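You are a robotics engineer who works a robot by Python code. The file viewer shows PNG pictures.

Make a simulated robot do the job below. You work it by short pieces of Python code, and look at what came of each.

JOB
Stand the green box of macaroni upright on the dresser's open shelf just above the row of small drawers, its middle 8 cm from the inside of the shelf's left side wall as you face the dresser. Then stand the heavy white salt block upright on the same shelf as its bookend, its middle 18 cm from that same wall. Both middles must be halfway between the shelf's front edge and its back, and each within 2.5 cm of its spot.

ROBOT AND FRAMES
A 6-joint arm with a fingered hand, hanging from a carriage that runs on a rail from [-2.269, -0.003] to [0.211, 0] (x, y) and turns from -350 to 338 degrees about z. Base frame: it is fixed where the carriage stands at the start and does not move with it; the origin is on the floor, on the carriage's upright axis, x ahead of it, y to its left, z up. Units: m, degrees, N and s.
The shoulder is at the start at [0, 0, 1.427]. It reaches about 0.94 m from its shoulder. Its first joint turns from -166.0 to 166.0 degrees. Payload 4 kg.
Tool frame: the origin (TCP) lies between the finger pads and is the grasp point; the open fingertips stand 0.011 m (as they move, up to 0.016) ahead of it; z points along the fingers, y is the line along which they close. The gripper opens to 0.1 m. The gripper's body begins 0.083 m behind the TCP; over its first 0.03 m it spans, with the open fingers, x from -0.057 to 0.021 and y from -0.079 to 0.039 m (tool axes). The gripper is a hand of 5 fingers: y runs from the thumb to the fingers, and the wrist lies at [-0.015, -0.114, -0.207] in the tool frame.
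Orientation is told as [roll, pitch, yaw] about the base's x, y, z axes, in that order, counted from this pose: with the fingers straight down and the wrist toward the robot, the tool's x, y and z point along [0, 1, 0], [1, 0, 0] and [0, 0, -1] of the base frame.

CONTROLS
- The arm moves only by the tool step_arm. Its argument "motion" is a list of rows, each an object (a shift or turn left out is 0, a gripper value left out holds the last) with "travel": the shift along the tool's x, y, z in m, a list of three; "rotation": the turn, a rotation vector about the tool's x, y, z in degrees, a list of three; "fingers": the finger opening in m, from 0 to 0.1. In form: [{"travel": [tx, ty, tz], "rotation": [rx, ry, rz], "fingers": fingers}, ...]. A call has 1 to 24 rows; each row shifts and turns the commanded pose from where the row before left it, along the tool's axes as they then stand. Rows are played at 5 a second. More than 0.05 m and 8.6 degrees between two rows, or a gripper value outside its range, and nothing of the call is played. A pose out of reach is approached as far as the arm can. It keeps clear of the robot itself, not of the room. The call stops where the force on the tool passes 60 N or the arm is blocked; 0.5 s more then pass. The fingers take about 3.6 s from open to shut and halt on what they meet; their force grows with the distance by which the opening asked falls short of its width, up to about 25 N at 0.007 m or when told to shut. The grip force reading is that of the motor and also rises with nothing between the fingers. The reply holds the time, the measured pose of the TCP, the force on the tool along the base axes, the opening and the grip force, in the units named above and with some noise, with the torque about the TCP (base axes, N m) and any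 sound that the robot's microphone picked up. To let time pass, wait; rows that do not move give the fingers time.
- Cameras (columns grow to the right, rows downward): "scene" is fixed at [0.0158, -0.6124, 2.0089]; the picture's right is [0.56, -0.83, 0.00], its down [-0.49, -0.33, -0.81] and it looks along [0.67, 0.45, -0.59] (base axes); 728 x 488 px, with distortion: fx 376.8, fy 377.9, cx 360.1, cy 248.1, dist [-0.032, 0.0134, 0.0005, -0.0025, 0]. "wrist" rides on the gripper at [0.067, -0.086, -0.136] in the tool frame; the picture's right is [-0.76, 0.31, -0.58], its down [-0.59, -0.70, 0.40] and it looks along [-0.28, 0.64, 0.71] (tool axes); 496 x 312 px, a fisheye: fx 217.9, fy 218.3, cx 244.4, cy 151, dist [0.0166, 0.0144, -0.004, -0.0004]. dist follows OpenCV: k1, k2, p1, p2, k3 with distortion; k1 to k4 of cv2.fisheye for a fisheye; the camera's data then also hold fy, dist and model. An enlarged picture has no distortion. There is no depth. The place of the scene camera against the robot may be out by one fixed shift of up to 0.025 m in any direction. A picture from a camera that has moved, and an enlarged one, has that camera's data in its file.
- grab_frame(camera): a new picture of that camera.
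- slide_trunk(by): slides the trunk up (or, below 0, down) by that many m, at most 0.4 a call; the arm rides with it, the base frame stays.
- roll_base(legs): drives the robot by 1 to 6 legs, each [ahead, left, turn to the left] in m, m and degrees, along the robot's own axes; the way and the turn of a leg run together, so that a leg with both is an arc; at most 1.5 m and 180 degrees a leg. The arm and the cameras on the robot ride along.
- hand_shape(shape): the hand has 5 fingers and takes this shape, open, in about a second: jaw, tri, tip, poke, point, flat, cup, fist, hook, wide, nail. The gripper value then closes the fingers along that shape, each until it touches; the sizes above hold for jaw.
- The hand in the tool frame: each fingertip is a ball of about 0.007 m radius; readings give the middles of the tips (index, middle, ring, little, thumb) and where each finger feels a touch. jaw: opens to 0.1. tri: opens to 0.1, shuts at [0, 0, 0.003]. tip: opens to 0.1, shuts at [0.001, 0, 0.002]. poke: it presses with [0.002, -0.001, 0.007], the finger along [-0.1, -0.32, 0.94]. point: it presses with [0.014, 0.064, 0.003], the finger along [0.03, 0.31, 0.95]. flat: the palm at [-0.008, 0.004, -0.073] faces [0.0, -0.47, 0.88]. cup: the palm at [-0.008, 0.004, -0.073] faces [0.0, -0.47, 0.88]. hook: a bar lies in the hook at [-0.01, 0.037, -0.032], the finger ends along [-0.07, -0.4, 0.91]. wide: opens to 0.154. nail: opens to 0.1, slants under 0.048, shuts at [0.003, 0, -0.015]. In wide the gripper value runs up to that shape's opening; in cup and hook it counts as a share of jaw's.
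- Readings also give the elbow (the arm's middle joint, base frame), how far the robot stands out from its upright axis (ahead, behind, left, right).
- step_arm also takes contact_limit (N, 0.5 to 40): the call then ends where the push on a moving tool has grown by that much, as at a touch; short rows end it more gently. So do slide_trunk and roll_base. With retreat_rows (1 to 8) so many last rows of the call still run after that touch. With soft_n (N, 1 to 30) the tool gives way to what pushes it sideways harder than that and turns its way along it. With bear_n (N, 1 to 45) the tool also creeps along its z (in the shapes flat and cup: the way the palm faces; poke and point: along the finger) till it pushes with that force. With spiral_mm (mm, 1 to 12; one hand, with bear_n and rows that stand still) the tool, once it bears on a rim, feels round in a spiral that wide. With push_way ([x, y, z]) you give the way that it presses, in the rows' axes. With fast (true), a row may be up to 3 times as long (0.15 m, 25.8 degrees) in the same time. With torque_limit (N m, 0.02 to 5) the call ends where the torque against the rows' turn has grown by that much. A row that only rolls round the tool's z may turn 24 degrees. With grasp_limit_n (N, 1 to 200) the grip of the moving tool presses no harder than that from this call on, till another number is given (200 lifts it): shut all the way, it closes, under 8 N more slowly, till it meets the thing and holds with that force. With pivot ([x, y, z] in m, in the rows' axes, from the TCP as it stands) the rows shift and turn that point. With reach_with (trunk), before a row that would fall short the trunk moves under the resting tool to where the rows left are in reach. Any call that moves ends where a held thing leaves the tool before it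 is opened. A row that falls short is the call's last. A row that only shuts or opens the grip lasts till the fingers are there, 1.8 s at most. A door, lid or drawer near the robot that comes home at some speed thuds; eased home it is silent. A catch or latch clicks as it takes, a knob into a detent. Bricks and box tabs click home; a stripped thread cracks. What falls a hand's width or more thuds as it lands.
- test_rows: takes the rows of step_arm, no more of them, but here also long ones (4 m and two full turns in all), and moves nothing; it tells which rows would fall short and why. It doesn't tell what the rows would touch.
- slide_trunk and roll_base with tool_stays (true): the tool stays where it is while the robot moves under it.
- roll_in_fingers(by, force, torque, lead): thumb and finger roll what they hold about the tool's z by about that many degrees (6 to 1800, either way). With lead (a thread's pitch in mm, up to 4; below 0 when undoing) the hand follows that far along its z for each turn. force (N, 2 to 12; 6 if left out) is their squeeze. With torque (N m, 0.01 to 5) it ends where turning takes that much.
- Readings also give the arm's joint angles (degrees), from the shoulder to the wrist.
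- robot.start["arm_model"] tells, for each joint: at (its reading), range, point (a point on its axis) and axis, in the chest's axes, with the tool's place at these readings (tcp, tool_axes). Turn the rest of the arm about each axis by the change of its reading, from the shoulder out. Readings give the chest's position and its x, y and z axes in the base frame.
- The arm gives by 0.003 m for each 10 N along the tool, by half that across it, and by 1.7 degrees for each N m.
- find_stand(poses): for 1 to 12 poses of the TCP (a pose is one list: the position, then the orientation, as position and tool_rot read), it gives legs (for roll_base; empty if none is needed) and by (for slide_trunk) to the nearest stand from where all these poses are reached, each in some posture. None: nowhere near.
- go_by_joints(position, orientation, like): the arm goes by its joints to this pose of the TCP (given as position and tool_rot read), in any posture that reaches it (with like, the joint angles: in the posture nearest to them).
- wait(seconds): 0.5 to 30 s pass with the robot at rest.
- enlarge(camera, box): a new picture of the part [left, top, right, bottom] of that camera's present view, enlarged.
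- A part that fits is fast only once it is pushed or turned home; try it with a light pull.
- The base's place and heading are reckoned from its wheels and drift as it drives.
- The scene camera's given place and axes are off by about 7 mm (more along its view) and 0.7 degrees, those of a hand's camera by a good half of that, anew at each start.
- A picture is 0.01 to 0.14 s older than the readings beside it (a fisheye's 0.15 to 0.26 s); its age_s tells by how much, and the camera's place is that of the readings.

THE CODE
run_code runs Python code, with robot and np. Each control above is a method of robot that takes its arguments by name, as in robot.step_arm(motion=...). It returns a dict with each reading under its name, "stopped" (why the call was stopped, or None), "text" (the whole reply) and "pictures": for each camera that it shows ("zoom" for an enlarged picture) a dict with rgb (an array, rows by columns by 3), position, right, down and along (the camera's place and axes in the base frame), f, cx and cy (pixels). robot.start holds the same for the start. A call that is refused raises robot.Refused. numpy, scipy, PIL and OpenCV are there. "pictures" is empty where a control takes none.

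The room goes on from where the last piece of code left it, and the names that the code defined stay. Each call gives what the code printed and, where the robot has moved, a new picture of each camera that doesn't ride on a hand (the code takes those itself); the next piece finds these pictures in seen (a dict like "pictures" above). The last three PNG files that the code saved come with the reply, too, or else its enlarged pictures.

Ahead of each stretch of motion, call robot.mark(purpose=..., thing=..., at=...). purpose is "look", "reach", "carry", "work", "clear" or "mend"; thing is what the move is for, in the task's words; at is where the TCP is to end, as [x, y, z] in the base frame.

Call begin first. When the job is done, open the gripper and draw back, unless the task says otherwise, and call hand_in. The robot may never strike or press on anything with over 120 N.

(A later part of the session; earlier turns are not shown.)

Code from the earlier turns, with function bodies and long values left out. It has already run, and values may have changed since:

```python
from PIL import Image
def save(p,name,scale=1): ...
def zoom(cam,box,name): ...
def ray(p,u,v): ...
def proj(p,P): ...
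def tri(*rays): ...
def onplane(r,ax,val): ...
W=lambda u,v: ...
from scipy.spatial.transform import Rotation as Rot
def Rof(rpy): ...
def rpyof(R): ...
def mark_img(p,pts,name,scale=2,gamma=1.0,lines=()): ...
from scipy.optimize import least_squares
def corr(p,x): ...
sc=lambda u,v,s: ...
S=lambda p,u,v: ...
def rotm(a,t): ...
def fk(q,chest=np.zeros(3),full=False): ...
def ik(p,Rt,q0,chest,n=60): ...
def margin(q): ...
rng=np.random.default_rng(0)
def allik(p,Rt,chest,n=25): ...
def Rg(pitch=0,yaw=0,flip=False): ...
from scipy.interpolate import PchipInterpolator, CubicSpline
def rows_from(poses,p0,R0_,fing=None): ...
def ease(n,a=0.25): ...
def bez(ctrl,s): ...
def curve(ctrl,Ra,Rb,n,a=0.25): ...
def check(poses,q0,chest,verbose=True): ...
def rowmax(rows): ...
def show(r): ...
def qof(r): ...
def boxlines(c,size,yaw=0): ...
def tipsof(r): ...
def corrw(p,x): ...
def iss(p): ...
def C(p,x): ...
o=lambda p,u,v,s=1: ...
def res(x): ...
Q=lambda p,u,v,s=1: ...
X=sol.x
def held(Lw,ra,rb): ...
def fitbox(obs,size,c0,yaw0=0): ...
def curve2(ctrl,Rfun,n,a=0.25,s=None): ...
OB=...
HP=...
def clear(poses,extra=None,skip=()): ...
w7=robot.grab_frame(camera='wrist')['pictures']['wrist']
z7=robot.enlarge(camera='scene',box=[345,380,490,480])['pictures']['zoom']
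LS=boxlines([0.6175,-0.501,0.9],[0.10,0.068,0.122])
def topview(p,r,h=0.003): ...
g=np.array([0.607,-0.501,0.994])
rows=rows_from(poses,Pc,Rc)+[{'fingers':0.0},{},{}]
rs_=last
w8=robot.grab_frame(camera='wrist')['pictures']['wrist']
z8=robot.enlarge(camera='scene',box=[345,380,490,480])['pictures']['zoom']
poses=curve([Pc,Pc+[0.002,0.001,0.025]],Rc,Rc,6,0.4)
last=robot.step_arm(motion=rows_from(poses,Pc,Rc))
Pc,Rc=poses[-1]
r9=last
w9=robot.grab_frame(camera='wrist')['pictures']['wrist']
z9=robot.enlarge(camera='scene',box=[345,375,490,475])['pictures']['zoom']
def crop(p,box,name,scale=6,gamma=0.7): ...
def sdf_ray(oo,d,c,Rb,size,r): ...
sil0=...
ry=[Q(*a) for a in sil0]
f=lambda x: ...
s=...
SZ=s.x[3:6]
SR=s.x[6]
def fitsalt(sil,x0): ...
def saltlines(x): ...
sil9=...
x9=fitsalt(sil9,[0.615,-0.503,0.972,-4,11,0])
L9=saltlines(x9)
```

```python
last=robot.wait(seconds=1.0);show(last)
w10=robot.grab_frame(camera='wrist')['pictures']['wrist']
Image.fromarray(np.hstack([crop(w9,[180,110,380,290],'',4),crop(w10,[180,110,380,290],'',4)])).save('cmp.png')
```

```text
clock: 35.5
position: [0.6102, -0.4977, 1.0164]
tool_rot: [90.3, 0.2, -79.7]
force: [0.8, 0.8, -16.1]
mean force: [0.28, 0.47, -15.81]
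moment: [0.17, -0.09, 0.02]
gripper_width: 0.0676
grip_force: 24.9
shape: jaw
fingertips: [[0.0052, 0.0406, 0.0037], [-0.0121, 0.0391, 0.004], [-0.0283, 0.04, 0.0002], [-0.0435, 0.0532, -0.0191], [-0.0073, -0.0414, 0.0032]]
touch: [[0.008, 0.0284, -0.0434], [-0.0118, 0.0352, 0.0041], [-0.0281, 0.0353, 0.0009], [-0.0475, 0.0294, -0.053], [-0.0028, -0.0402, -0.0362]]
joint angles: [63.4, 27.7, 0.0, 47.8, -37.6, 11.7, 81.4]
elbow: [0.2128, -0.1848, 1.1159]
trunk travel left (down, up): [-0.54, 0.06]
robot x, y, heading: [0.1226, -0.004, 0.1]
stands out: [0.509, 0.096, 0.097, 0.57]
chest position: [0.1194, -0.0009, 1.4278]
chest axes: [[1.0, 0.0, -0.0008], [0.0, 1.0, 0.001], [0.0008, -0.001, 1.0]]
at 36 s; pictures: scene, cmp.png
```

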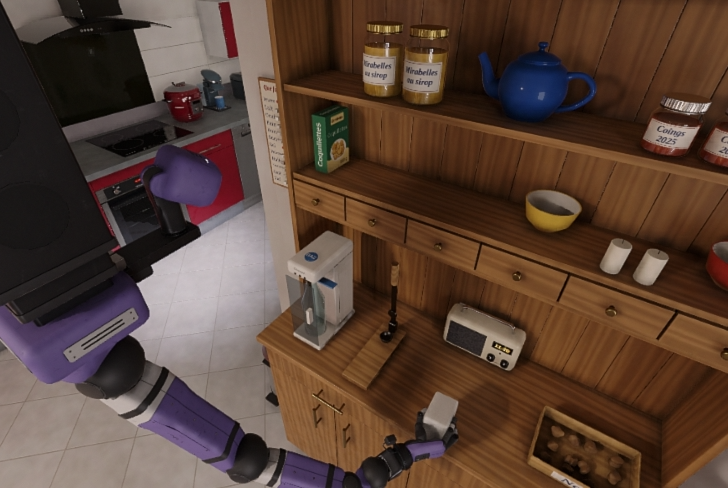

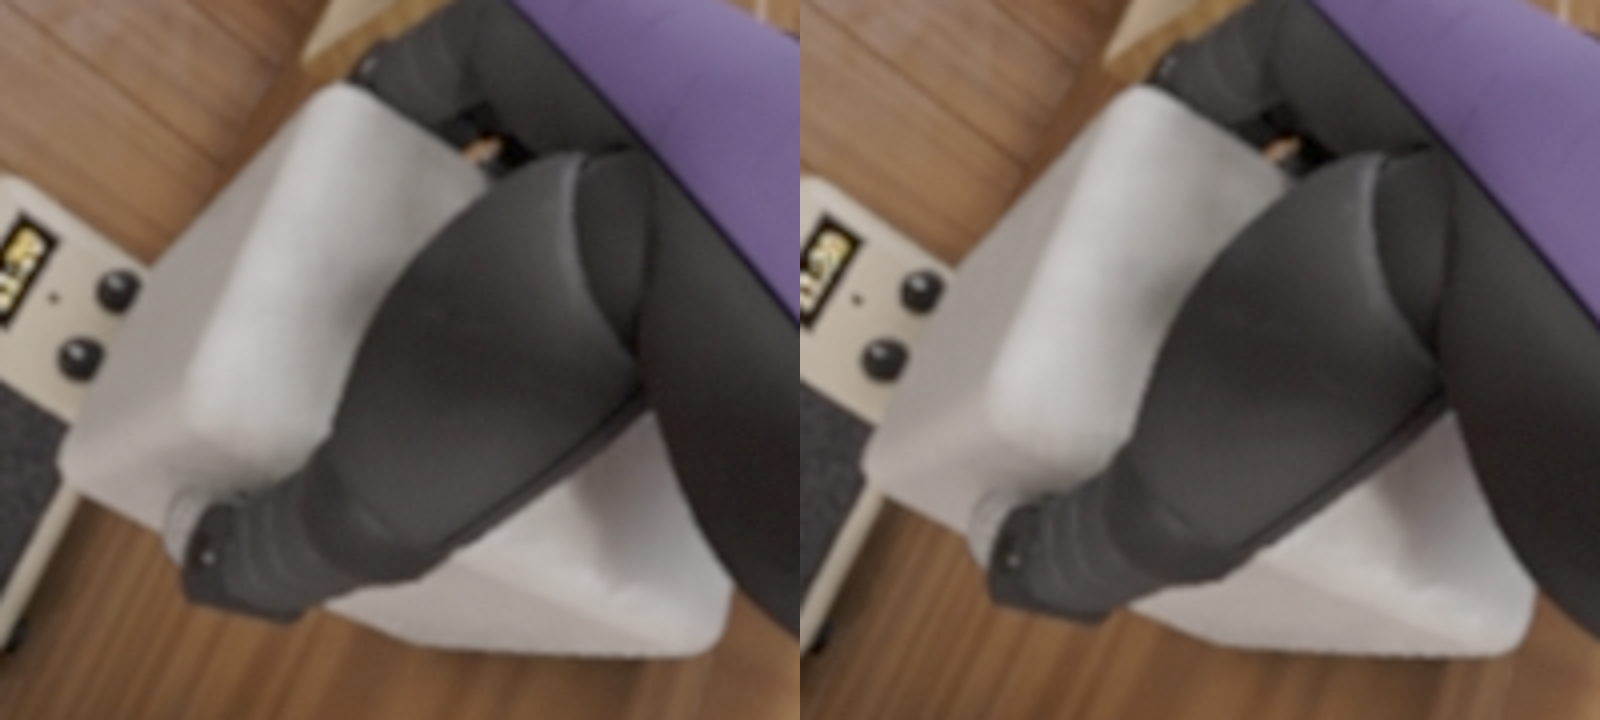

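```python
poses=curve([Pc,Pc+[0.0,0.002,0.022]],Rc,Rc,6,0.4)
last=robot.step_arm(motion=rows_from(poses,Pc,Rc));show(last)
Pc,Rc=poses[-1];r11=last
w11=robot.grab_frame(camera='wrist')['pictures']['wrist']
z11=robot.enlarge(camera='scene',box=[345,370,490,470])['pictures']['zoom']
mark_img(C(w11,X),tipsof(last),'w11.png',3,0.7,held(L9,r9,last));mark_img(C(z11,X),tipsof(last),'z11.png',2,0.6,held(L9,r9,last))
```

```text
clock: 38.0
position: [0.61, -0.4968, 1.0404]
tool_rot: [90.0, 0.0, -79.8]
force: [-0.9, 0.8, -19.1]
moment: [-0.04, 0.06, -0.01]
gripper_width: 0.0683
grip_force: 25.1
shape: jaw
fingertips: [[0.0045, 0.0405, 0.004], [-0.0118, 0.0388, 0.0029], [-0.0274, 0.0402, 0.0], [-0.0437, 0.0553, -0.021], [-0.0103, -0.0421, 0.0034]]
touch: [[0.0081, 0.0297, -0.037], [-0.0121, 0.0339, 0.0038], -, [-0.0463, 0.0274, -0.0549], [-0.0102, -0.0374, 0.0021]]
joint angles: [63.2, 25.7, 0.0, 56.0, -36.7, 6.8, 84.8]
elbow: [0.2105, -0.1765, 1.1083]
joints allow a turn about the tool's z of: [90.0, -20.0]
trunk travel left (down, up): [-0.54, 0.06]
robot x, y, heading: [0.1226, -0.004, 0.1]
stands out: [0.51, 0.096, 0.096, 0.569]
chest position: [0.1192, -0.0008, 1.4278]
chest axes: [[1.0, 0.0, -0.0011], [0.0, 1.0, 0.0011], [0.0011, -0.0011, 1.0]]
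at 38 s; pictures: scene, w11.png, z11.png
```

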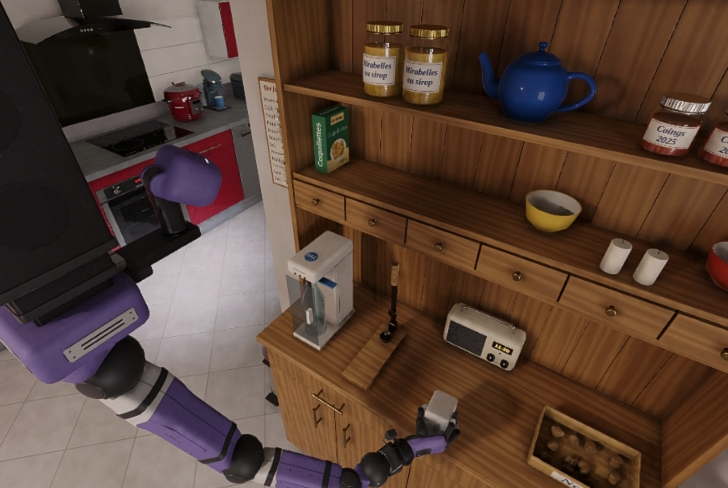

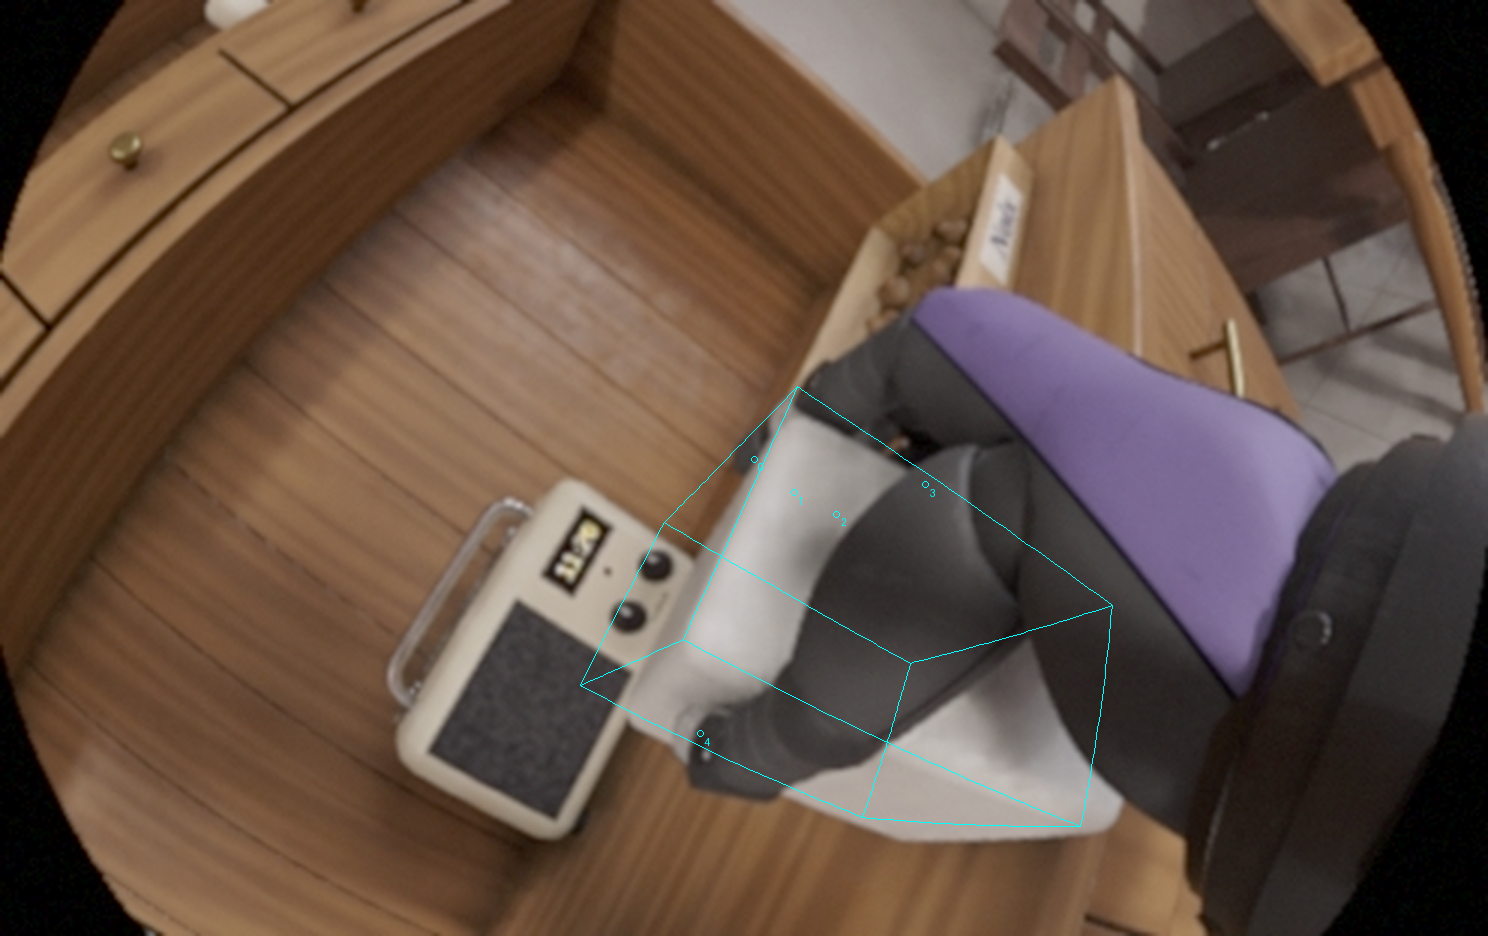

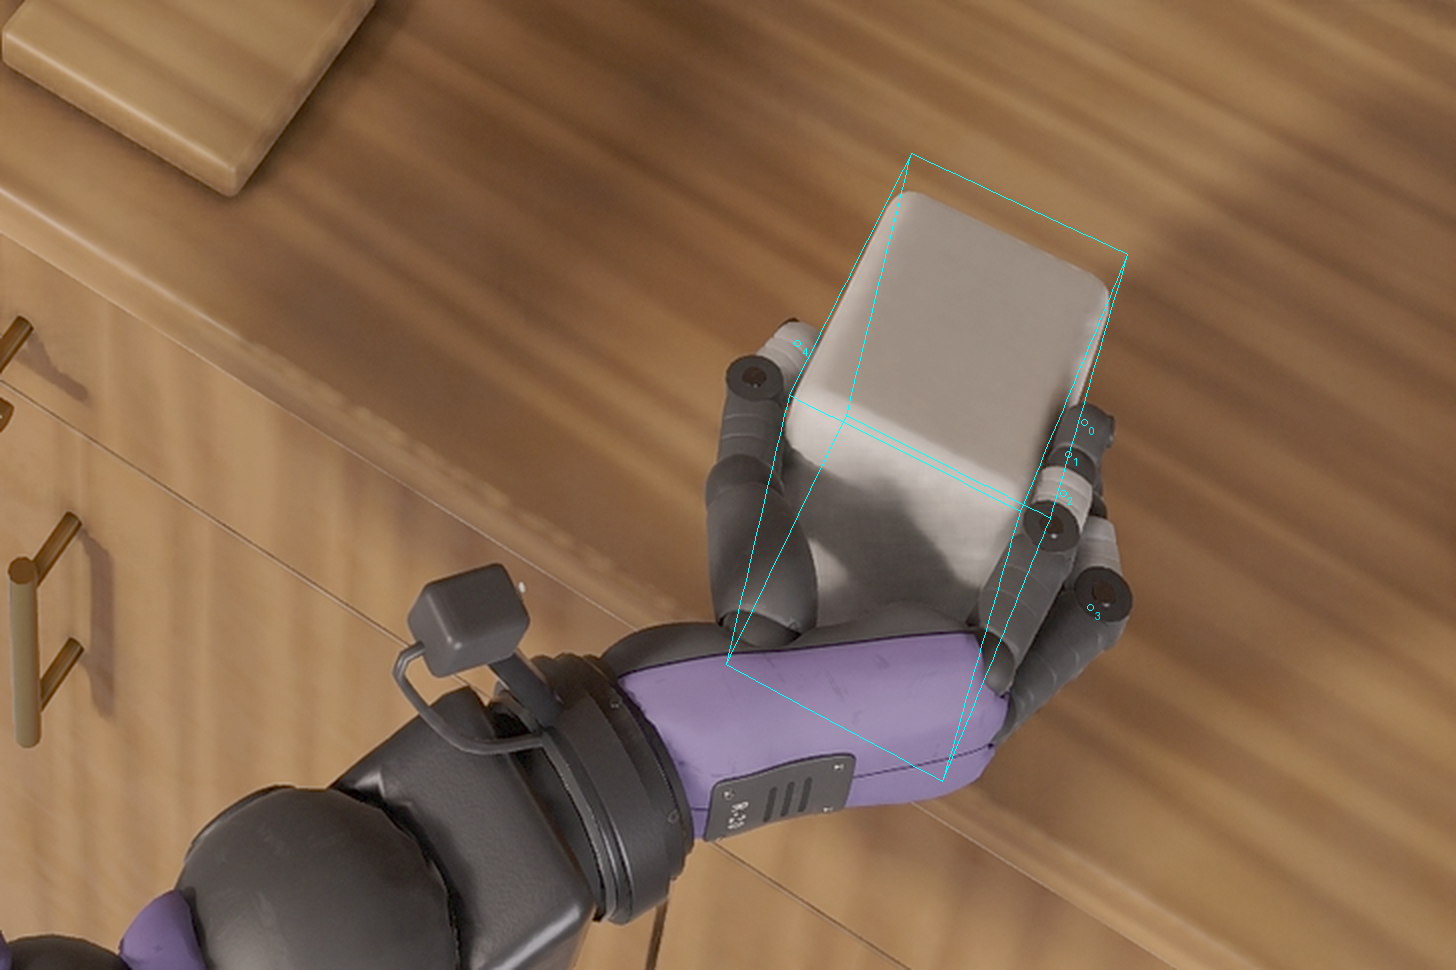

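```python
sil11=[(z11,u,v,2) for u,v in[(840,303),(888,208),(908,192),(1005,232),(1092,272),(1108,298),(1092,358),(788,415)]]+\
[(w11,u,v,3) for u,v in[(790,410),(850,438),(895,461),(745,480),(700,565),(660,645),(628,718),(660,742),(840,817),(910,840),(1000,840),(1095,832),(1120,808)]]
x11=fitsalt(sil11,[0.612,-0.497,0.985,0,18,3])
L11=saltlines(x11);print(sorted({tuple(np.round(a,4).tolist()) for l in L11 for a in l},key=lambda a:a[2])[:4])
Rb=Rot.from_euler('xyz',x11[3:6],degrees=True).as_matrix()
print('tips in block frame',(tipsof(r11)-x11[:3])@Rb, SZ/2)
last=robot.wait(seconds=1.5);show(last)
w12=robot.grab_frame(camera='wrist')['pictures']['wrist']
a=crop(w11,[190,120,390,290],'',4);b=crop(w12,[190,120,390,290],'',4)
dd=np.clip(128+3*(a.astype(float)/a.mean()-b.astype(float)/b.mean())*a.mean(),0,255).astype(np.uint8)
Image.fromarray(np.hstack([b,dd])).save('cmp.png')
```

```text
[ 0.611  -0.4953  0.9834  0.7395 20.2839  4.9831] [-0.3 -0.2 -1.1 -0.   0.  -0.1  1.   0.3 -0.2  0.2  0.3  0.2 -0.   0.1
 -0.5  1.7  0.9  0.  -0.1 -0.1 -0.7]
[(0.6413, -0.526, 0.9089), (0.6357, -0.4581, 0.9097), (0.5448, -0.5345, 0.9447), (0.5392, -0.4666, 0.9456)]
tips in block frame [[-0.0152 -0.0406  0.0604]
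 [-0.0107 -0.0392  0.0447]
 [-0.0079 -0.0411  0.0291]
 [-0.0206 -0.0583  0.0073]
 [-0.0177  0.0413  0.0427]] [0.0517 0.0341 0.0599]
clock: 39.5
position: [0.6108, -0.4983, 1.0408]
tool_rot: [90.0, 0.0, -79.8]
force: [-0.4, -0.7, -19.1]
mean force: [-0.17, -0.02, -18.77]
moment: [-0.04, 0.0, -0.01]
gripper_width: 0.0682
grip_force: 25.1
shape: jaw
fingertips: [[0.0045, 0.0405, 0.004], [-0.0118, 0.0388, 0.0029], [-0.0274, 0.0402, 0.0], [-0.0437, 0.0553, -0.021], [-0.0103, -0.0421, 0.0034]]
touch: [[0.0081, 0.03, -0.0363], [-0.0117, 0.0339, 0.0041], -, [-0.0468, 0.0265, -0.0553], [-0.0098, -0.0373, 0.0014]]
joint angles: [63.1, 25.6, 0.0, 56.0, -36.7, 6.8, 84.9]
elbow: [0.2093, -0.1746, 1.1071]
trunk travel left (down, up): [-0.54, 0.06]
robot x, y, heading: [0.1226, -0.004, 0.1]
stands out: [0.51, 0.096, 0.096, 0.569]
chest position: [0.1193, -0.0008, 1.4278]
chest axes: [[1.0, 0.0, -0.001], [0.0, 1.0, 0.001], [0.001, -0.001, 1.0]]
at 40 s; pictures: scene, cmp.png
```

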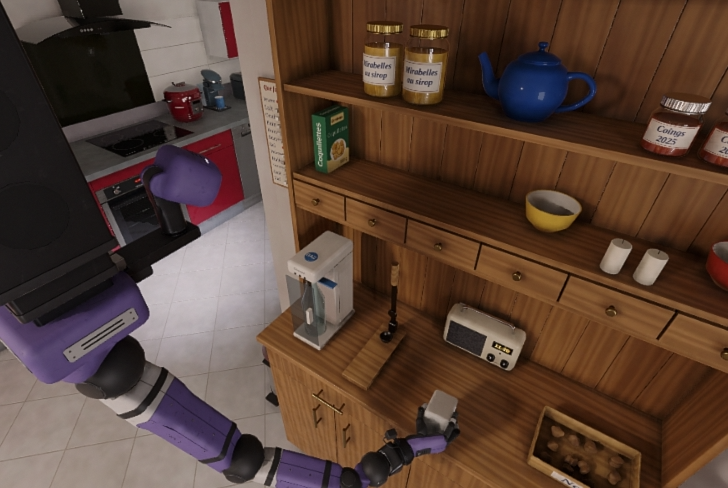

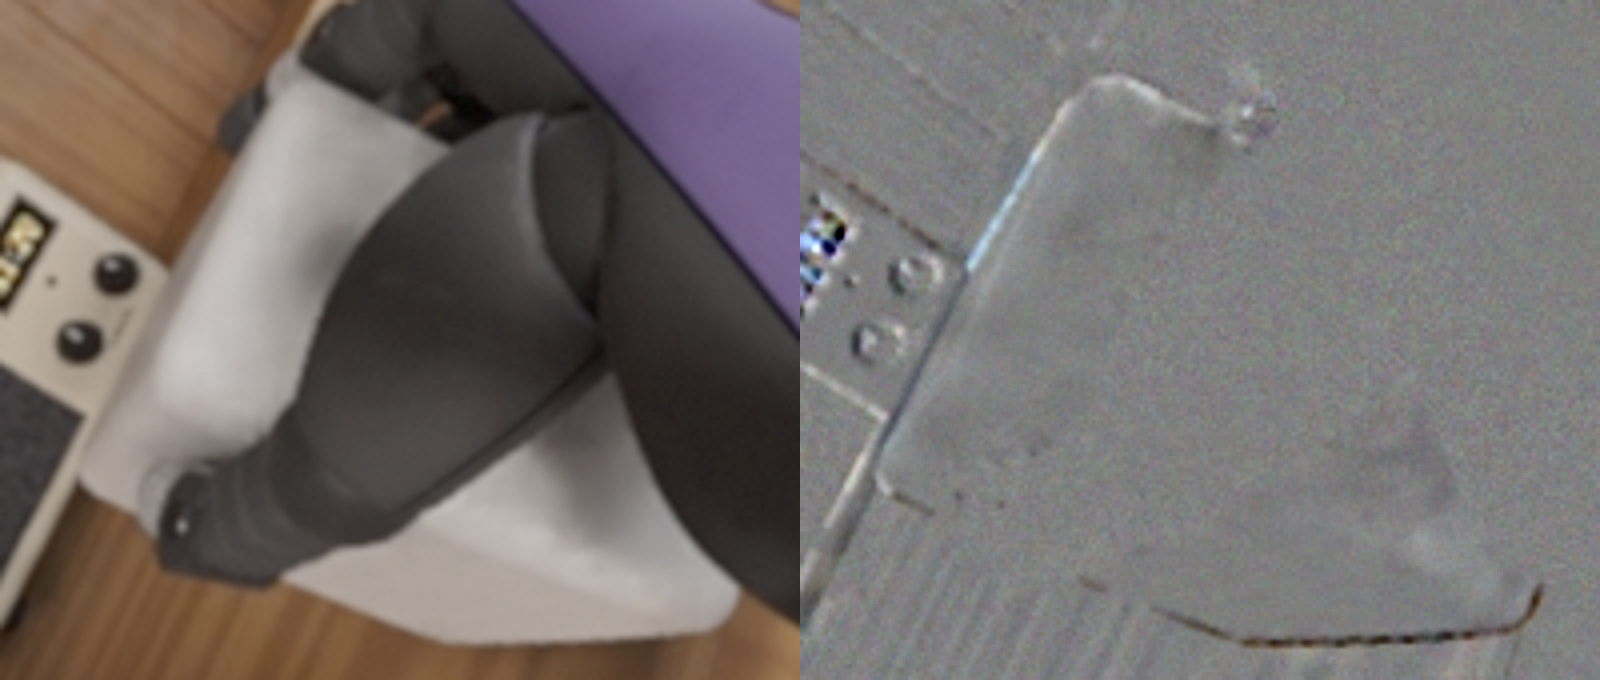

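```python
Pm=np.array(r11['position']);Rm=Rof(r11['tool_rot'])
ed=np.vstack([np.linspace(a,b,5) for a,b in L11]);EX=np.c_[(ed-Pm)@Rm,np.zeros(len(ed))]
chest=np.array(last['chest position']);q0=qof(last)
end=np.array([0.80,-0.012,1.642])
def mk(v,n=24):
    yf=PchipInterpolator([0,0.4,0.6,0.8,1],[10,v[9],v[10],v[11],v[12]])
    ctrl=[Pc,Pc+[0.01,0.01,v[13]],v[0:3],v[3:6],v[6:9],end]
    return curve2(ctrl,lambda s:Rg(0,float(yf(s))),n,0.2)
def ev(v,verbose=False):
    ps=mk(v);q=q0.copy();Qs=[q]
    for p_,R_ in ps:
        q,e,s=ik(p_,R_,q,chest,8);Qs.append(q)
    Qs=np.array(Qs);dq=np.abs(np.diff(Qs,axis=0));m=min(margin(q) for q in Qs)
    cl=clear(ps,EX,skip=('salt','counter'));cm=min(c[0]-(0.02 if k=='soda' else 0) for k,c in cl.items())
    Pp=np.array([Pc,Pc]+[p for p,_ in ps]+[end]);st=np.linalg.norm(np.diff(Pp,axis=0),axis=1).max();ac=np.linalg.norm(np.diff(Pp,2,axis=0),axis=1).max()/0.04
    rot=sum(np.linalg.norm(r['rotation']) for r in rows_from(ps,Pc,Rc))
    if verbose: print(dq.max(0),m,cl,st,ac,rot)
    return dq.max()+3*max(0,5-m)+1000*max(0,0.03-cm)+2000*max(0,st-0.047)+6*ac+0.08*rot+100*st
v=np.array([0.68,-0.3,1.3, 0.69,-0.1,1.42, 0.73,-0.02,1.63, 10,12,18,14,0.12])
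best=ev(v,True);sig=np.r_[[0.012,0.03,0.03]*3,[2.5]*4,0.02]
import time;t0=time.time()
while time.time()-t0<40:
    v2=v+sig*rng.normal(size=14)*(rng.random(14)<0.4)*rng.choice([0.3,1]);v2[13]=max(v2[13],0.08)
    c=ev(v2)
    if c<best: best,v=c,v2
print(v,best);ev(v,True);check(mk(v),q0,chest)
```

```text
[ 7.9427  9.0188  9.0366 21.0684  6.2342 21.4849] -9.817981821490207 {'soda': (0.081, 15), 'lever': (0.099, 10), 'drawers': (0.016, 15), 'shelf': (0.022, 21), 'upper': (0.078, 23), 'wall': (0.133, 23), 'box': (0.048, 23)} 0.04256187460988445 0.2670900840567008 11.976074218749998
[ 0.793  -0.178   1.2095  0.7097 -0.0542  1.3279  0.7818 -0.1571  1.3997
  8.4212 10.168  14.2664 16.1006  0.08  ] 44.410358478582744
[6.425  7.3334 7.8116 7.7966 4.698  7.8243] 5.76356009510495 {'soda': (0.033, 15), 'lever': (0.023, 12), 'drawers': (0.0, 14), 'shelf': (0.0, 14), 'upper': (0.078, 23), 'wall': (0.134, 23), 'box': (0.047, 23)} 0.04323509111175883 0.25364749611610166 9.258158099023845
[ 0.61  -0.497  1.045] [ 63  25  58 -36   6  86] m 48 e 0.0 s 0.078 elb [ 0.21 -0.17  1.11] w [ 0.32 -0.39  1.04] [ 0.39 -0.42  1.03]
[ 0.613 -0.492  1.057] [ 62  23  63 -35   3  88] m 49 e 0.0 s 0.085 elb [ 0.2  -0.16  1.1 ] w [ 0.32 -0.38  1.05] [ 0.39 -0.41  1.04]
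[ 0.621 -0.478  1.073] [ 60  21  69 -32   0  90] m 52 e 0.0 s 0.096 elb [ 0.2  -0.15  1.1 ] w [ 0.33 -0.36  1.06] [ 0.4  -0.4   1.06]
[ 0.633 -0.455  1.092] [ 57  18  76 -29  -4  92] m 55 e 0.0 s 0.107 elb [ 0.2  -0.13  1.09] w [ 0.34 -0.34  1.07] [ 0.41 -0.38  1.08]
[ 0.648 -0.424  1.113] [ 52  16  84 -24  -9  94] m 60 e 0.0 s 0.117 elb [ 0.2  -0.11  1.08] w [ 0.36 -0.31  1.09] [ 0.43 -0.34  1.1 ]
[ 0.663 -0.39   1.134] [ 47  13  91 -19 -14  95] m 56 e 0.0 s 0.122 elb [ 0.2  -0.09  1.08] w [ 0.37 -0.27  1.1 ] [ 0.44 -0.31  1.12]
[ 0.677 -0.354  1.154] [ 41  12  97 -14 -18  94] m 50 e 0.0 s 0.117 elb [ 0.2  -0.07  1.07] w [ 0.39 -0.24  1.12] [ 0.46 -0.27  1.14]
[ 0.691 -0.319  1.176] [ 35  11 102  -7 -22  93] m 45 e 0.0 s 0.109 elb [ 0.21 -0.06  1.07] w [ 0.41 -0.2   1.13] [ 0.47 -0.24  1.16]
[ 0.703 -0.284  1.198] [ 29  10 106  -1 -27  90] m 41 e 0.0 s 0.1 elb [ 0.21 -0.05  1.07] w [ 0.42 -0.17  1.15] [ 0.48 -0.2   1.18]
[ 0.714 -0.25   1.221] [ 23  11 110   7 -31  86] m 37 e 0.0 s 0.093 elb [ 0.22 -0.04  1.07] w [ 0.43 -0.13  1.17] [ 0.49 -0.17  1.21]
[ 0.724 -0.216  1.247] [ 16  13 113  15 -34  82] m 34 e 0.0 s 0.086 elb [ 0.23 -0.03  1.07] w [ 0.45 -0.1   1.19] [ 0.5  -0.13  1.23]
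[ 0.734 -0.185  1.275] [ 11  15 115  22 -38  76] m 32 e 0.0 s 0.08 elb [ 0.25 -0.03  1.08] w [ 0.46 -0.07  1.21] [ 0.51 -0.1   1.26]
[ 0.742 -0.157  1.307] [  6  19 117  30 -42  69] m 30 e 0.0 s 0.073 elb [ 0.28 -0.02  1.09] w [ 0.48 -0.04  1.24] [ 0.52 -0.08  1.29]
[ 0.75  -0.134  1.342] [  1  24 118  38 -45  61] m 29 e 0.0 s 0.068 elb [ 0.31 -0.01  1.1 ] w [ 0.49 -0.01  1.28] [ 0.53 -0.06  1.33]
[ 0.758 -0.115  1.38 ] [ -2  30 118  45 -49  53] m 29 e 0.0 s 0.062 elb [0.34 0.01 1.13] w [0.5  0.01 1.32] [ 0.53 -0.04  1.37]
[ 0.766 -0.101  1.421] [ -4  37 117  51 -52  46] m 30 e 0.0 s 0.057 elb [0.37 0.02 1.15] w [0.51 0.02 1.36] [ 0.54 -0.03  1.41]
[ 0.774 -0.089  1.461] [ -5  44 115  57 -55  38] m 27 e 0.0 s 0.054 elb [0.4  0.03 1.19] w [0.53 0.04 1.41] [ 0.55 -0.03  1.45]
[ 0.782 -0.076  1.502] [ -7  51 113  64 -57  30] m 20 e 0.0 s 0.054 elb [0.43 0.04 1.22] w [0.53 0.05 1.45] [ 0.55 -0.02  1.49]
[ 0.788 -0.062  1.542] [ -9  58 109  70 -57  24] m 14 e 0.0 s 0.058 elb [0.45 0.05 1.27] w [0.54 0.07 1.5 ] [ 0.56 -0.01  1.53]
[ 0.794 -0.046  1.579] [-11  65 105  74 -56  19] m 10 e 0.0 s 0.064 elb [0.46 0.07 1.3 ] w [0.55 0.08 1.54] [0.56 0.01 1.56]
[ 0.797 -0.032  1.607] [-13  70 101  76 -55  16] m 8 e 0.0 s 0.07 elb [0.47 0.08 1.33] w [0.55 0.09 1.57] [0.57 0.02 1.59]
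[ 0.799 -0.021  1.626] [-14  73  98  78 -54  15] m 6 e 0.0 s 0.074 elb [0.47 0.09 1.35] w [0.55 0.11 1.59] [0.57 0.03 1.61]
[ 0.8   -0.014  1.638] [-15  75  97  78 -53  15] m 6 e 0.0 s 0.078 elb [0.48 0.09 1.37] w [0.55 0.11 1.61] [0.57 0.04 1.62]
[ 0.8   -0.012  1.642] [-15  75  96  78 -53  15] m 6 e 0.0 s 0.079 elb [0.48 0.09 1.37] w [0.55 0.11 1.61] [0.57 0.04 1.63]
at 40 s; pictures: none, as the robot has not moved
```

```python
def clear(poses,extra=None,skip=()):
    H=HP if extra is None else np.vstack([HP,extra])
    Wp=np.array([H[:,:3]@Rr.T+p for p,Rr in poses]);best={}
    for k,(lo,hi) in OB.items():
        if k in skip: continue
        qq=np.maximum(np.array(lo)-Wp,Wp-np.array(hi))
        d=(np.linalg.norm(np.maximum(qq,0),axis=2)+np.minimum(qq.max(2),0)-H[:,3]).min(1)
        best[k]=(round(float(d.min()),4),int(d.argmin()))
    return best
def ev(v,verbose=False):
    ps=mk(v);q=q0.copy();Qs=[q];em=0
    for p_,R_ in ps:
        q,e,s=ik(p_,R_,q,chest,8);Qs.append(q);em=max(em,e)
    Qs=np.array(Qs);dq=np.abs(np.diff(Qs,axis=0));m=min(margin(q) for q in Qs)
    cl=clear(mk(v,60),EX,skip=('salt','counter'));cm=min(c[0]-(0.015 if k=='soda' else 0) for k,c in cl.items())
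    Pp=np.array([Pc,Pc]+[p for p,_ in ps]+[end]);st=np.linalg.norm(np.diff(Pp,axis=0),axis=1).max();ac=np.linalg.norm(np.diff(Pp,2,axis=0),axis=1).max()/0.04
    rot=sum(np.linalg.norm(r['rotation']) for r in rows_from(ps,Pc,Rc))
    if verbose: print(dq.max(0),m,cl,st,ac,rot,em)
    return dq.max()+3*max(0,4-m)+4000*max(0,0.028-cm)+2000*max(0,st-0.047)+8*ac+0.05*rot+100*st+1000*em
v=np.array([0.74,-0.2,1.22, 0.66,-0.06,1.4, 0.73,-0.05,1.58, 15,25,28,22,0.09])
best=ev(v,True);t0=time.time()
while time.time()-t0<55:
    v2=v+sig*rng.normal(size=14)*(rng.random(14)<0.4)*rng.choice([0.3,1]);v2[13]=max(v2[13],0.08)
    c=ev(v2)
    if c<best: best,v=c,v2
print(v,best);ev(v,True);check(mk(v),q0,chest)
```

```text
[ 4.3041 14.0293 10.8589 41.0201  6.2334 41.2092] -52.78259433841174 {'soda': (0.0353, 38), 'lever': (0.0667, 29), 'drawers': (0.0052, 40), 'shelf': (0.0111, 52), 'upper': (0.0771, 59), 'wall': (0.137, 59), 'box': (0.0436, 59)} 0.04282285545376887 0.2510823641341267 23.942138671875004 0.0009849506525907933
[ 0.7403 -0.4001  1.2416  0.6448 -0.0727  1.4132  0.6966 -0.0617  1.6595
 17.3473 17.9024 24.3107 33.2391  0.107 ] 17.795640091298974
[4.9721 6.0331 7.6683 6.3016 7.1873 5.2778] 15.988576633929199 {'soda': (0.0934, 38), 'lever': (0.0963, 26), 'drawers': (0.0279, 38), 'shelf': (0.0275, 59), 'upper': (0.0764, 56), 'wall': (0.1312, 59), 'box': (0.0436, 59)} 0.04324535596878573 0.3226866285680599 23.239103807378292 5.938994087768417e-05
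[ 0.609 -0.498  1.045] [ 63  25  58 -36   6  86] m 48 e 0.0 s 0.077 elb [ 0.21 -0.17  1.11] w [ 0.32 -0.39  1.04] [ 0.39 -0.42  1.03]
[ 0.612 -0.495  1.059] [ 63  24  61 -37   4  87] m 47 e 0.0 s 0.082 elb [ 0.21 -0.17  1.11] w [ 0.32 -0.39  1.05] [ 0.39 -0.42  1.04]
[ 0.617 -0.49   1.08 ] [ 62  24  66 -37   0  90] m 47 e 0.0 s 0.09 elb [ 0.21 -0.16  1.1 ] w [ 0.32 -0.38  1.06] [ 0.39 -0.42  1.06]
[ 0.627 -0.477  1.107] [ 61  23  72 -36  -4  93] m 48 e 0.0 s 0.1 elb [ 0.21 -0.16  1.1 ] w [ 0.33 -0.38  1.09] [ 0.4  -0.41  1.09]
[ 0.639 -0.457  1.139] [ 59  22  80 -36 -10  97] m 48 e 0.0 s 0.111 elb [ 0.21 -0.15  1.1 ] w [ 0.34 -0.36  1.11] [ 0.41 -0.39  1.12]
[ 0.65  -0.43   1.172] [ 56  21  87 -35 -15 100] m 49 e 0.0 s 0.121 elb [ 0.21 -0.14  1.09] w [ 0.35 -0.35  1.14] [ 0.42 -0.37  1.16]
[ 0.659 -0.401  1.203] [ 54  20  95 -35 -21 104] m 49 e 0.0 s 0.127 elb [ 0.21 -0.13  1.09] w [ 0.36 -0.33  1.16] [ 0.43 -0.35  1.19]
[ 0.666 -0.371  1.233] [ 51  19 101 -34 -26 107] m 46 e 0.0 s 0.115 elb [ 0.22 -0.12  1.09] w [ 0.37 -0.3   1.18] [ 0.44 -0.32  1.22]
[ 0.672 -0.34   1.263] [ 48  19 108 -33 -32 109] m 39 e 0.0 s 0.101 elb [ 0.22 -0.12  1.09] w [ 0.37 -0.28  1.21] [ 0.44 -0.29  1.25]
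[ 0.676 -0.309  1.293] [ 45  19 114 -32 -38 111] m 33 e 0.0 s 0.086 elb [ 0.23 -0.11  1.09] w [ 0.38 -0.26  1.23] [ 0.44 -0.26  1.28]
[ 0.68  -0.279  1.323] [ 41  20 119 -31 -45 113] m 28 e 0.0 s 0.07 elb [ 0.24 -0.11  1.09] w [ 0.39 -0.23  1.26] [ 0.45 -0.23  1.31]
[ 0.683 -0.248  1.353] [ 37  22 123 -29 -52 113] m 24 e 0.0 s 0.054 elb [ 0.26 -0.11  1.1 ] w [ 0.4  -0.21  1.28] [ 0.45 -0.2   1.34]
[ 0.685 -0.219  1.385] [ 32  25 127 -26 -59 113] m 20 e 0.0 s 0.038 elb [ 0.28 -0.1   1.11] w [ 0.41 -0.18  1.31] [ 0.45 -0.17  1.37]
[ 0.688 -0.189  1.417] [ 28  28 129 -21 -66 110] m 18 e 0.0 s 0.023 elb [ 0.3  -0.1   1.12] w [ 0.42 -0.16  1.33] [ 0.46 -0.14  1.4 ]
[ 0.692 -0.161  1.449] [ 23  32 131 -15 -73 104] m 16 e 0.0 s 0.01 elb [ 0.33 -0.09  1.13] w [ 0.43 -0.13  1.36] [ 0.46 -0.12  1.43]
[ 0.697 -0.135  1.483] [ 19  38 131 -15 -78 105] m 16 e 0.0 s 0.001 elb [ 0.36 -0.09  1.16] w [ 0.44 -0.11  1.39] [ 0.46 -0.1   1.47]
[ 0.703 -0.109  1.517] [ 15  43 130 -10 -83 100] m 17 e 0.0 s 0.011 elb [ 0.39 -0.08  1.18] w [ 0.46 -0.09  1.43] [ 0.47 -0.08  1.5 ]
[ 0.712 -0.085  1.552] [ 13  49 127 -10 -86 100] m 20 e 0.0 s 0.017 elb [ 0.42 -0.07  1.21] w [ 0.47 -0.08  1.46] [ 0.48 -0.07  1.54]
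[ 0.725 -0.063  1.587] [ 10  55 123 -10 -88 100] m 24 e 0.0 s 0.021 elb [ 0.44 -0.06  1.25] w [ 0.48 -0.07  1.49] [ 0.49 -0.05  1.57]
[ 0.744 -0.044  1.617] [  8  60 118 -10 -88 100] m 27 e 0.0 s 0.019 elb [ 0.46 -0.05  1.28] w [ 0.5  -0.06  1.52] [ 0.51 -0.04  1.6 ]
[ 0.765 -0.03   1.635] [  7  64 112  -9 -86  99] m 29 e 0.0 s 0.014 elb [ 0.47 -0.04  1.3 ] w [ 0.52 -0.05  1.54] [ 0.53 -0.04  1.62]
[ 0.784 -0.02   1.642] [  6  65 108  -9 -83  99] m 32 e 0.0 s 0.007 elb [ 0.47 -0.04  1.31] w [ 0.54 -0.04  1.55] [ 0.55 -0.03  1.63]
[ 0.796 -0.014  1.643] [  5  66 105  -8 -81  98] m 34 e 0.0 s 0.002 elb [ 0.47 -0.03  1.31] w [ 0.55 -0.04  1.55] [ 0.56 -0.03  1.63]
[ 0.8   -0.012  1.642] [  4  66 104  -4 -80  94] m 35 e 0.0 s 0.001 elb [ 0.47 -0.03  1.31] w [ 0.55 -0.03  1.55] [ 0.56 -0.03  1.63]
at 40 s; pictures: none, as the robot has not moved
```

```python
for cx,cz in[(0.12,1.4278),(0.12,1.485),(0.08,1.4278),(0.08,1.485),(0.05,1.4278)]:
  print('carriage',cx,'chest z',cz)
  for (x_,z_) in[(0.70,1.42),(0.705,1.48),(0.725,1.55),(0.76,1.62)]:
    s_=''
    for y_ in(-0.3,-0.15,-0.05,0.03):
      for yaw in(10,20):
        sols=[ik(np.array([x_,y_,z_]),Rg(0,yaw),qq,np.array([cx,0,cz]),25) for qq in([0,40,120,50,-50,45],[20,35,115,-20,-50,110])]
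        sols=[s for s in sols if s[1]<1e-4 and s[0][4]>-78]
        if sols: q,e,s=sols[0]; s_+=' %4d/%3d'%(q[3],q[4])
        else: s_+='    -    '
      s_+=' |'
    print(x_,z_,s_)
```

```text
carriage 0.12 chest z 1.4278
0.7 1.42   -16/-60  -48/-51 |   58/-59   -6/-67 |   76/-44   64/-60 |   79/-33   75/-48 |
0.705 1.48   -24/-67  -57/-55 |   80/-62  -27/-75 |   87/-46   90/-62 |   86/-34   88/-49 |
0.725 1.55   -29/-72  -62/-59 |   90/-62    -     |   92/-47  101/-62 |   88/-36   94/-50 |
0.76 1.62   -11/-74  -57/-61 |   84/-62   73/-77 |   88/-48   92/-63 |   86/-38   89/-52 |
carriage 0.12 chest z 1.485
0.7 1.42   -12/-52  -40/-45 |   41/-52   -3/-57 |   64/-41   43/-54 |   72/-30   62/-44 |
0.705 1.48   -15/-60  -47/-51 |   58/-59   -5/-67 |   76/-45   63/-60 |   79/-33   74/-48 |
0.725 1.55   -16/-67  -53/-56 |   75/-61    0/-75 |   84/-47   83/-62 |   84/-35   84/-50 |
0.76 1.62    -7/-70  -51/-59 |   76/-61   38/-77 |   83/-48   83/-63 |   83/-37   84/-52 |
carriage 0.08 chest z 1.4278
0.7 1.42    -6/-57  -38/-50 |   49/-56    2/-63 |   68/-44   50/-58 |   74/-34   65/-48 |
0.705 1.48    -7/-64  -44/-55 |   63/-60    6/-71 |   77/-46   68/-62 |   79/-36   76/-50 |
0.725 1.55    -4/-68  -47/-59 |   71/-61   25/-75 |   81/-48   78/-63 |   81/-37   81/-52 |
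0.76 1.62     4/-68  -42/-60 |   67/-60   32/-74 |   77/-48   72/-63 |   79/-39   76/-53 |
carriage 0.08 chest z 1.485
0.7 1.42    -5/-49  -32/-44 |   37/-49    1/-54 |   58/-40   37/-51 |   67/-31   54/-43 |
0.705 1.48    -5/-57  -37/-50 |   48/-55    3/-63 |   67/-44   49/-58 |   73/-34   64/-48 |
0.725 1.55    -3/-63  -40/-55 |   59/-59   10/-70 |   74/-47   63/-61 |   77/-36   72/-51 |
0.76 1.62     3/-65  -37/-58 |   61/-59   19/-71 |   73/-48   64/-62 |   76/-38   71/-52 |
carriage 0.05 chest z 1.4278
0.7 1.42    -1/-54  -31/-48 |   43/-53    5/-60 |   62/-43   43/-56 |   69/-34   58/-47 |
0.705 1.48    -1/-60  -36/-54 |   54/-57    9/-67 |   70/-46   55/-60 |   74/-36   67/-50 |
0.725 1.55     2/-64  -37/-57 |   61/-59   17/-71 |   73/-48   63/-62 |   76/-38   72/-52 |
0.76 1.62     7/-63  -32/-58 |   57/-58   21/-70 |   70/-48   59/-62 |   73/-39   67/-53 |
at 40 s; pictures: none, as the robot has not moved
```

```python
last=robot.slide_trunk(by=0.058,contact_limit=15);show(last)
r13=last
w13=robot.grab_frame(camera='wrist')['pictures']['wrist']
def cmpw(wa,wb):
    a=crop(wa,[190,120,390,290],'',4);b=crop(wb,[190,120,390,290],'',4)
    dd=np.clip(128+3*(a.astype(float)/a.mean()-b.astype(float)/b.mean())*a.mean(),0,255).astype(np.uint8)
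    Image.fromarray(np.hstack([b,dd])).save('cmp.png')
cmpw(w12,w13)
dz=last['chest position'][2]-chest[2];Pc=Pc+[0,0,dz];print(dz,Pc)
chest=np.array(last['chest position']);q0=qof(last)
end=np.array([0.815,-0.015,1.644])
def ev(v,verbose=False):
    ps=mk(v);q=q0.copy();Qs=[q];em=0;sm=1
    for p_,R_ in ps:
        q,e,s=ik(p_,R_,q,chest,8);Qs.append(q);em=max(em,e);sm=min(sm,s)
    Qs=np.array(Qs);dq=np.abs(np.diff(Qs,axis=0));m=min(margin(q) for q in Qs)
    cl=clear(mk(v,60),EX,skip=('salt','counter'));cm=min(c[0]-(0.015 if k=='soda' else 0) for k,c in cl.items())
    Pp=np.array([Pc,Pc]+[p for p,_ in ps]+[end]);st=np.linalg.norm(np.diff(Pp,axis=0),axis=1).max();ac=np.linalg.norm(np.diff(Pp,2,axis=0),axis=1).max()/0.04
    rot=sum(np.linalg.norm(r['rotation']) for r in rows_from(ps,Pc,Rc))
    if verbose: print(dq.max(0),m,cl,st,ac,rot,em,sm)
    return dq.max()+3*max(0,5-m)+4000*max(0,0.029-cm)+2000*max(0,st-0.047)+10*ac+0.1*rot+100*st+1000*em+500*max(0,0.045-sm)
v=np.array([0.72,-0.22,1.25, 0.66,-0.1,1.45, 0.69,-0.13,1.67, 8,6,9,11,0.09])
best=ev(v,True)
```

```text
clock: 43.6
position: [0.6114, -0.4971, 1.0972]
tool_rot: [90.0, 0.0, -79.8]
force: [0.0, -1.2, -19.1]
moment: [-0.04, 0.02, 0.01]
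gripper_width: 0.0682
grip_force: 25.1
shape: jaw
fingertips: [[0.0045, 0.0405, 0.004], [-0.0118, 0.0388, 0.0029], [-0.0274, 0.0402, 0.0], [-0.0437, 0.0553, -0.021], [-0.0103, -0.0421, 0.0034]]
touch: [[0.0074, 0.0296, -0.0359], [-0.0123, 0.0335, 0.0039], -, [-0.0467, 0.0272, -0.0562], [-0.0104, -0.0365, 0.0016]]
joint angles: [63.1, 25.7, 0.0, 55.9, -36.7, 6.9, 84.8]
elbow: [0.2082, -0.1751, 1.1643]
trunk travel left (down, up): [-0.598, 0.002]
robot x, y, heading: [0.1226, -0.004, 0.1]
stands out: [0.51, 0.096, 0.096, 0.569]
chest position: [0.1213, 0.0001, 1.4853]
chest axes: [[1.0, 0.0, -0.0011], [0.0, 1.0, 0.0011], [0.0011, -0.0011, 1.0]]
0.05750000000000011 [ 0.609  -0.498   1.0985]
[ 7.2551  8.617   8.7951 16.2617  5.6874 16.4495] -6.233362556806668 {'soda': (0.1041, 36), 'lever': (0.0941, 25), 'drawers': (0.0348, 36), 'shelf': (0.0295, 59), 'upper': (0.0741, 55), 'wall': (0.1323, 59), 'box': (0.0523, 59)} 0.04159656610276578 0.34903462097679994 8.994335937499999 7.541498650825219e-06 0.04279708906615931
at 44 s; pictures: scene, cmp.png
```

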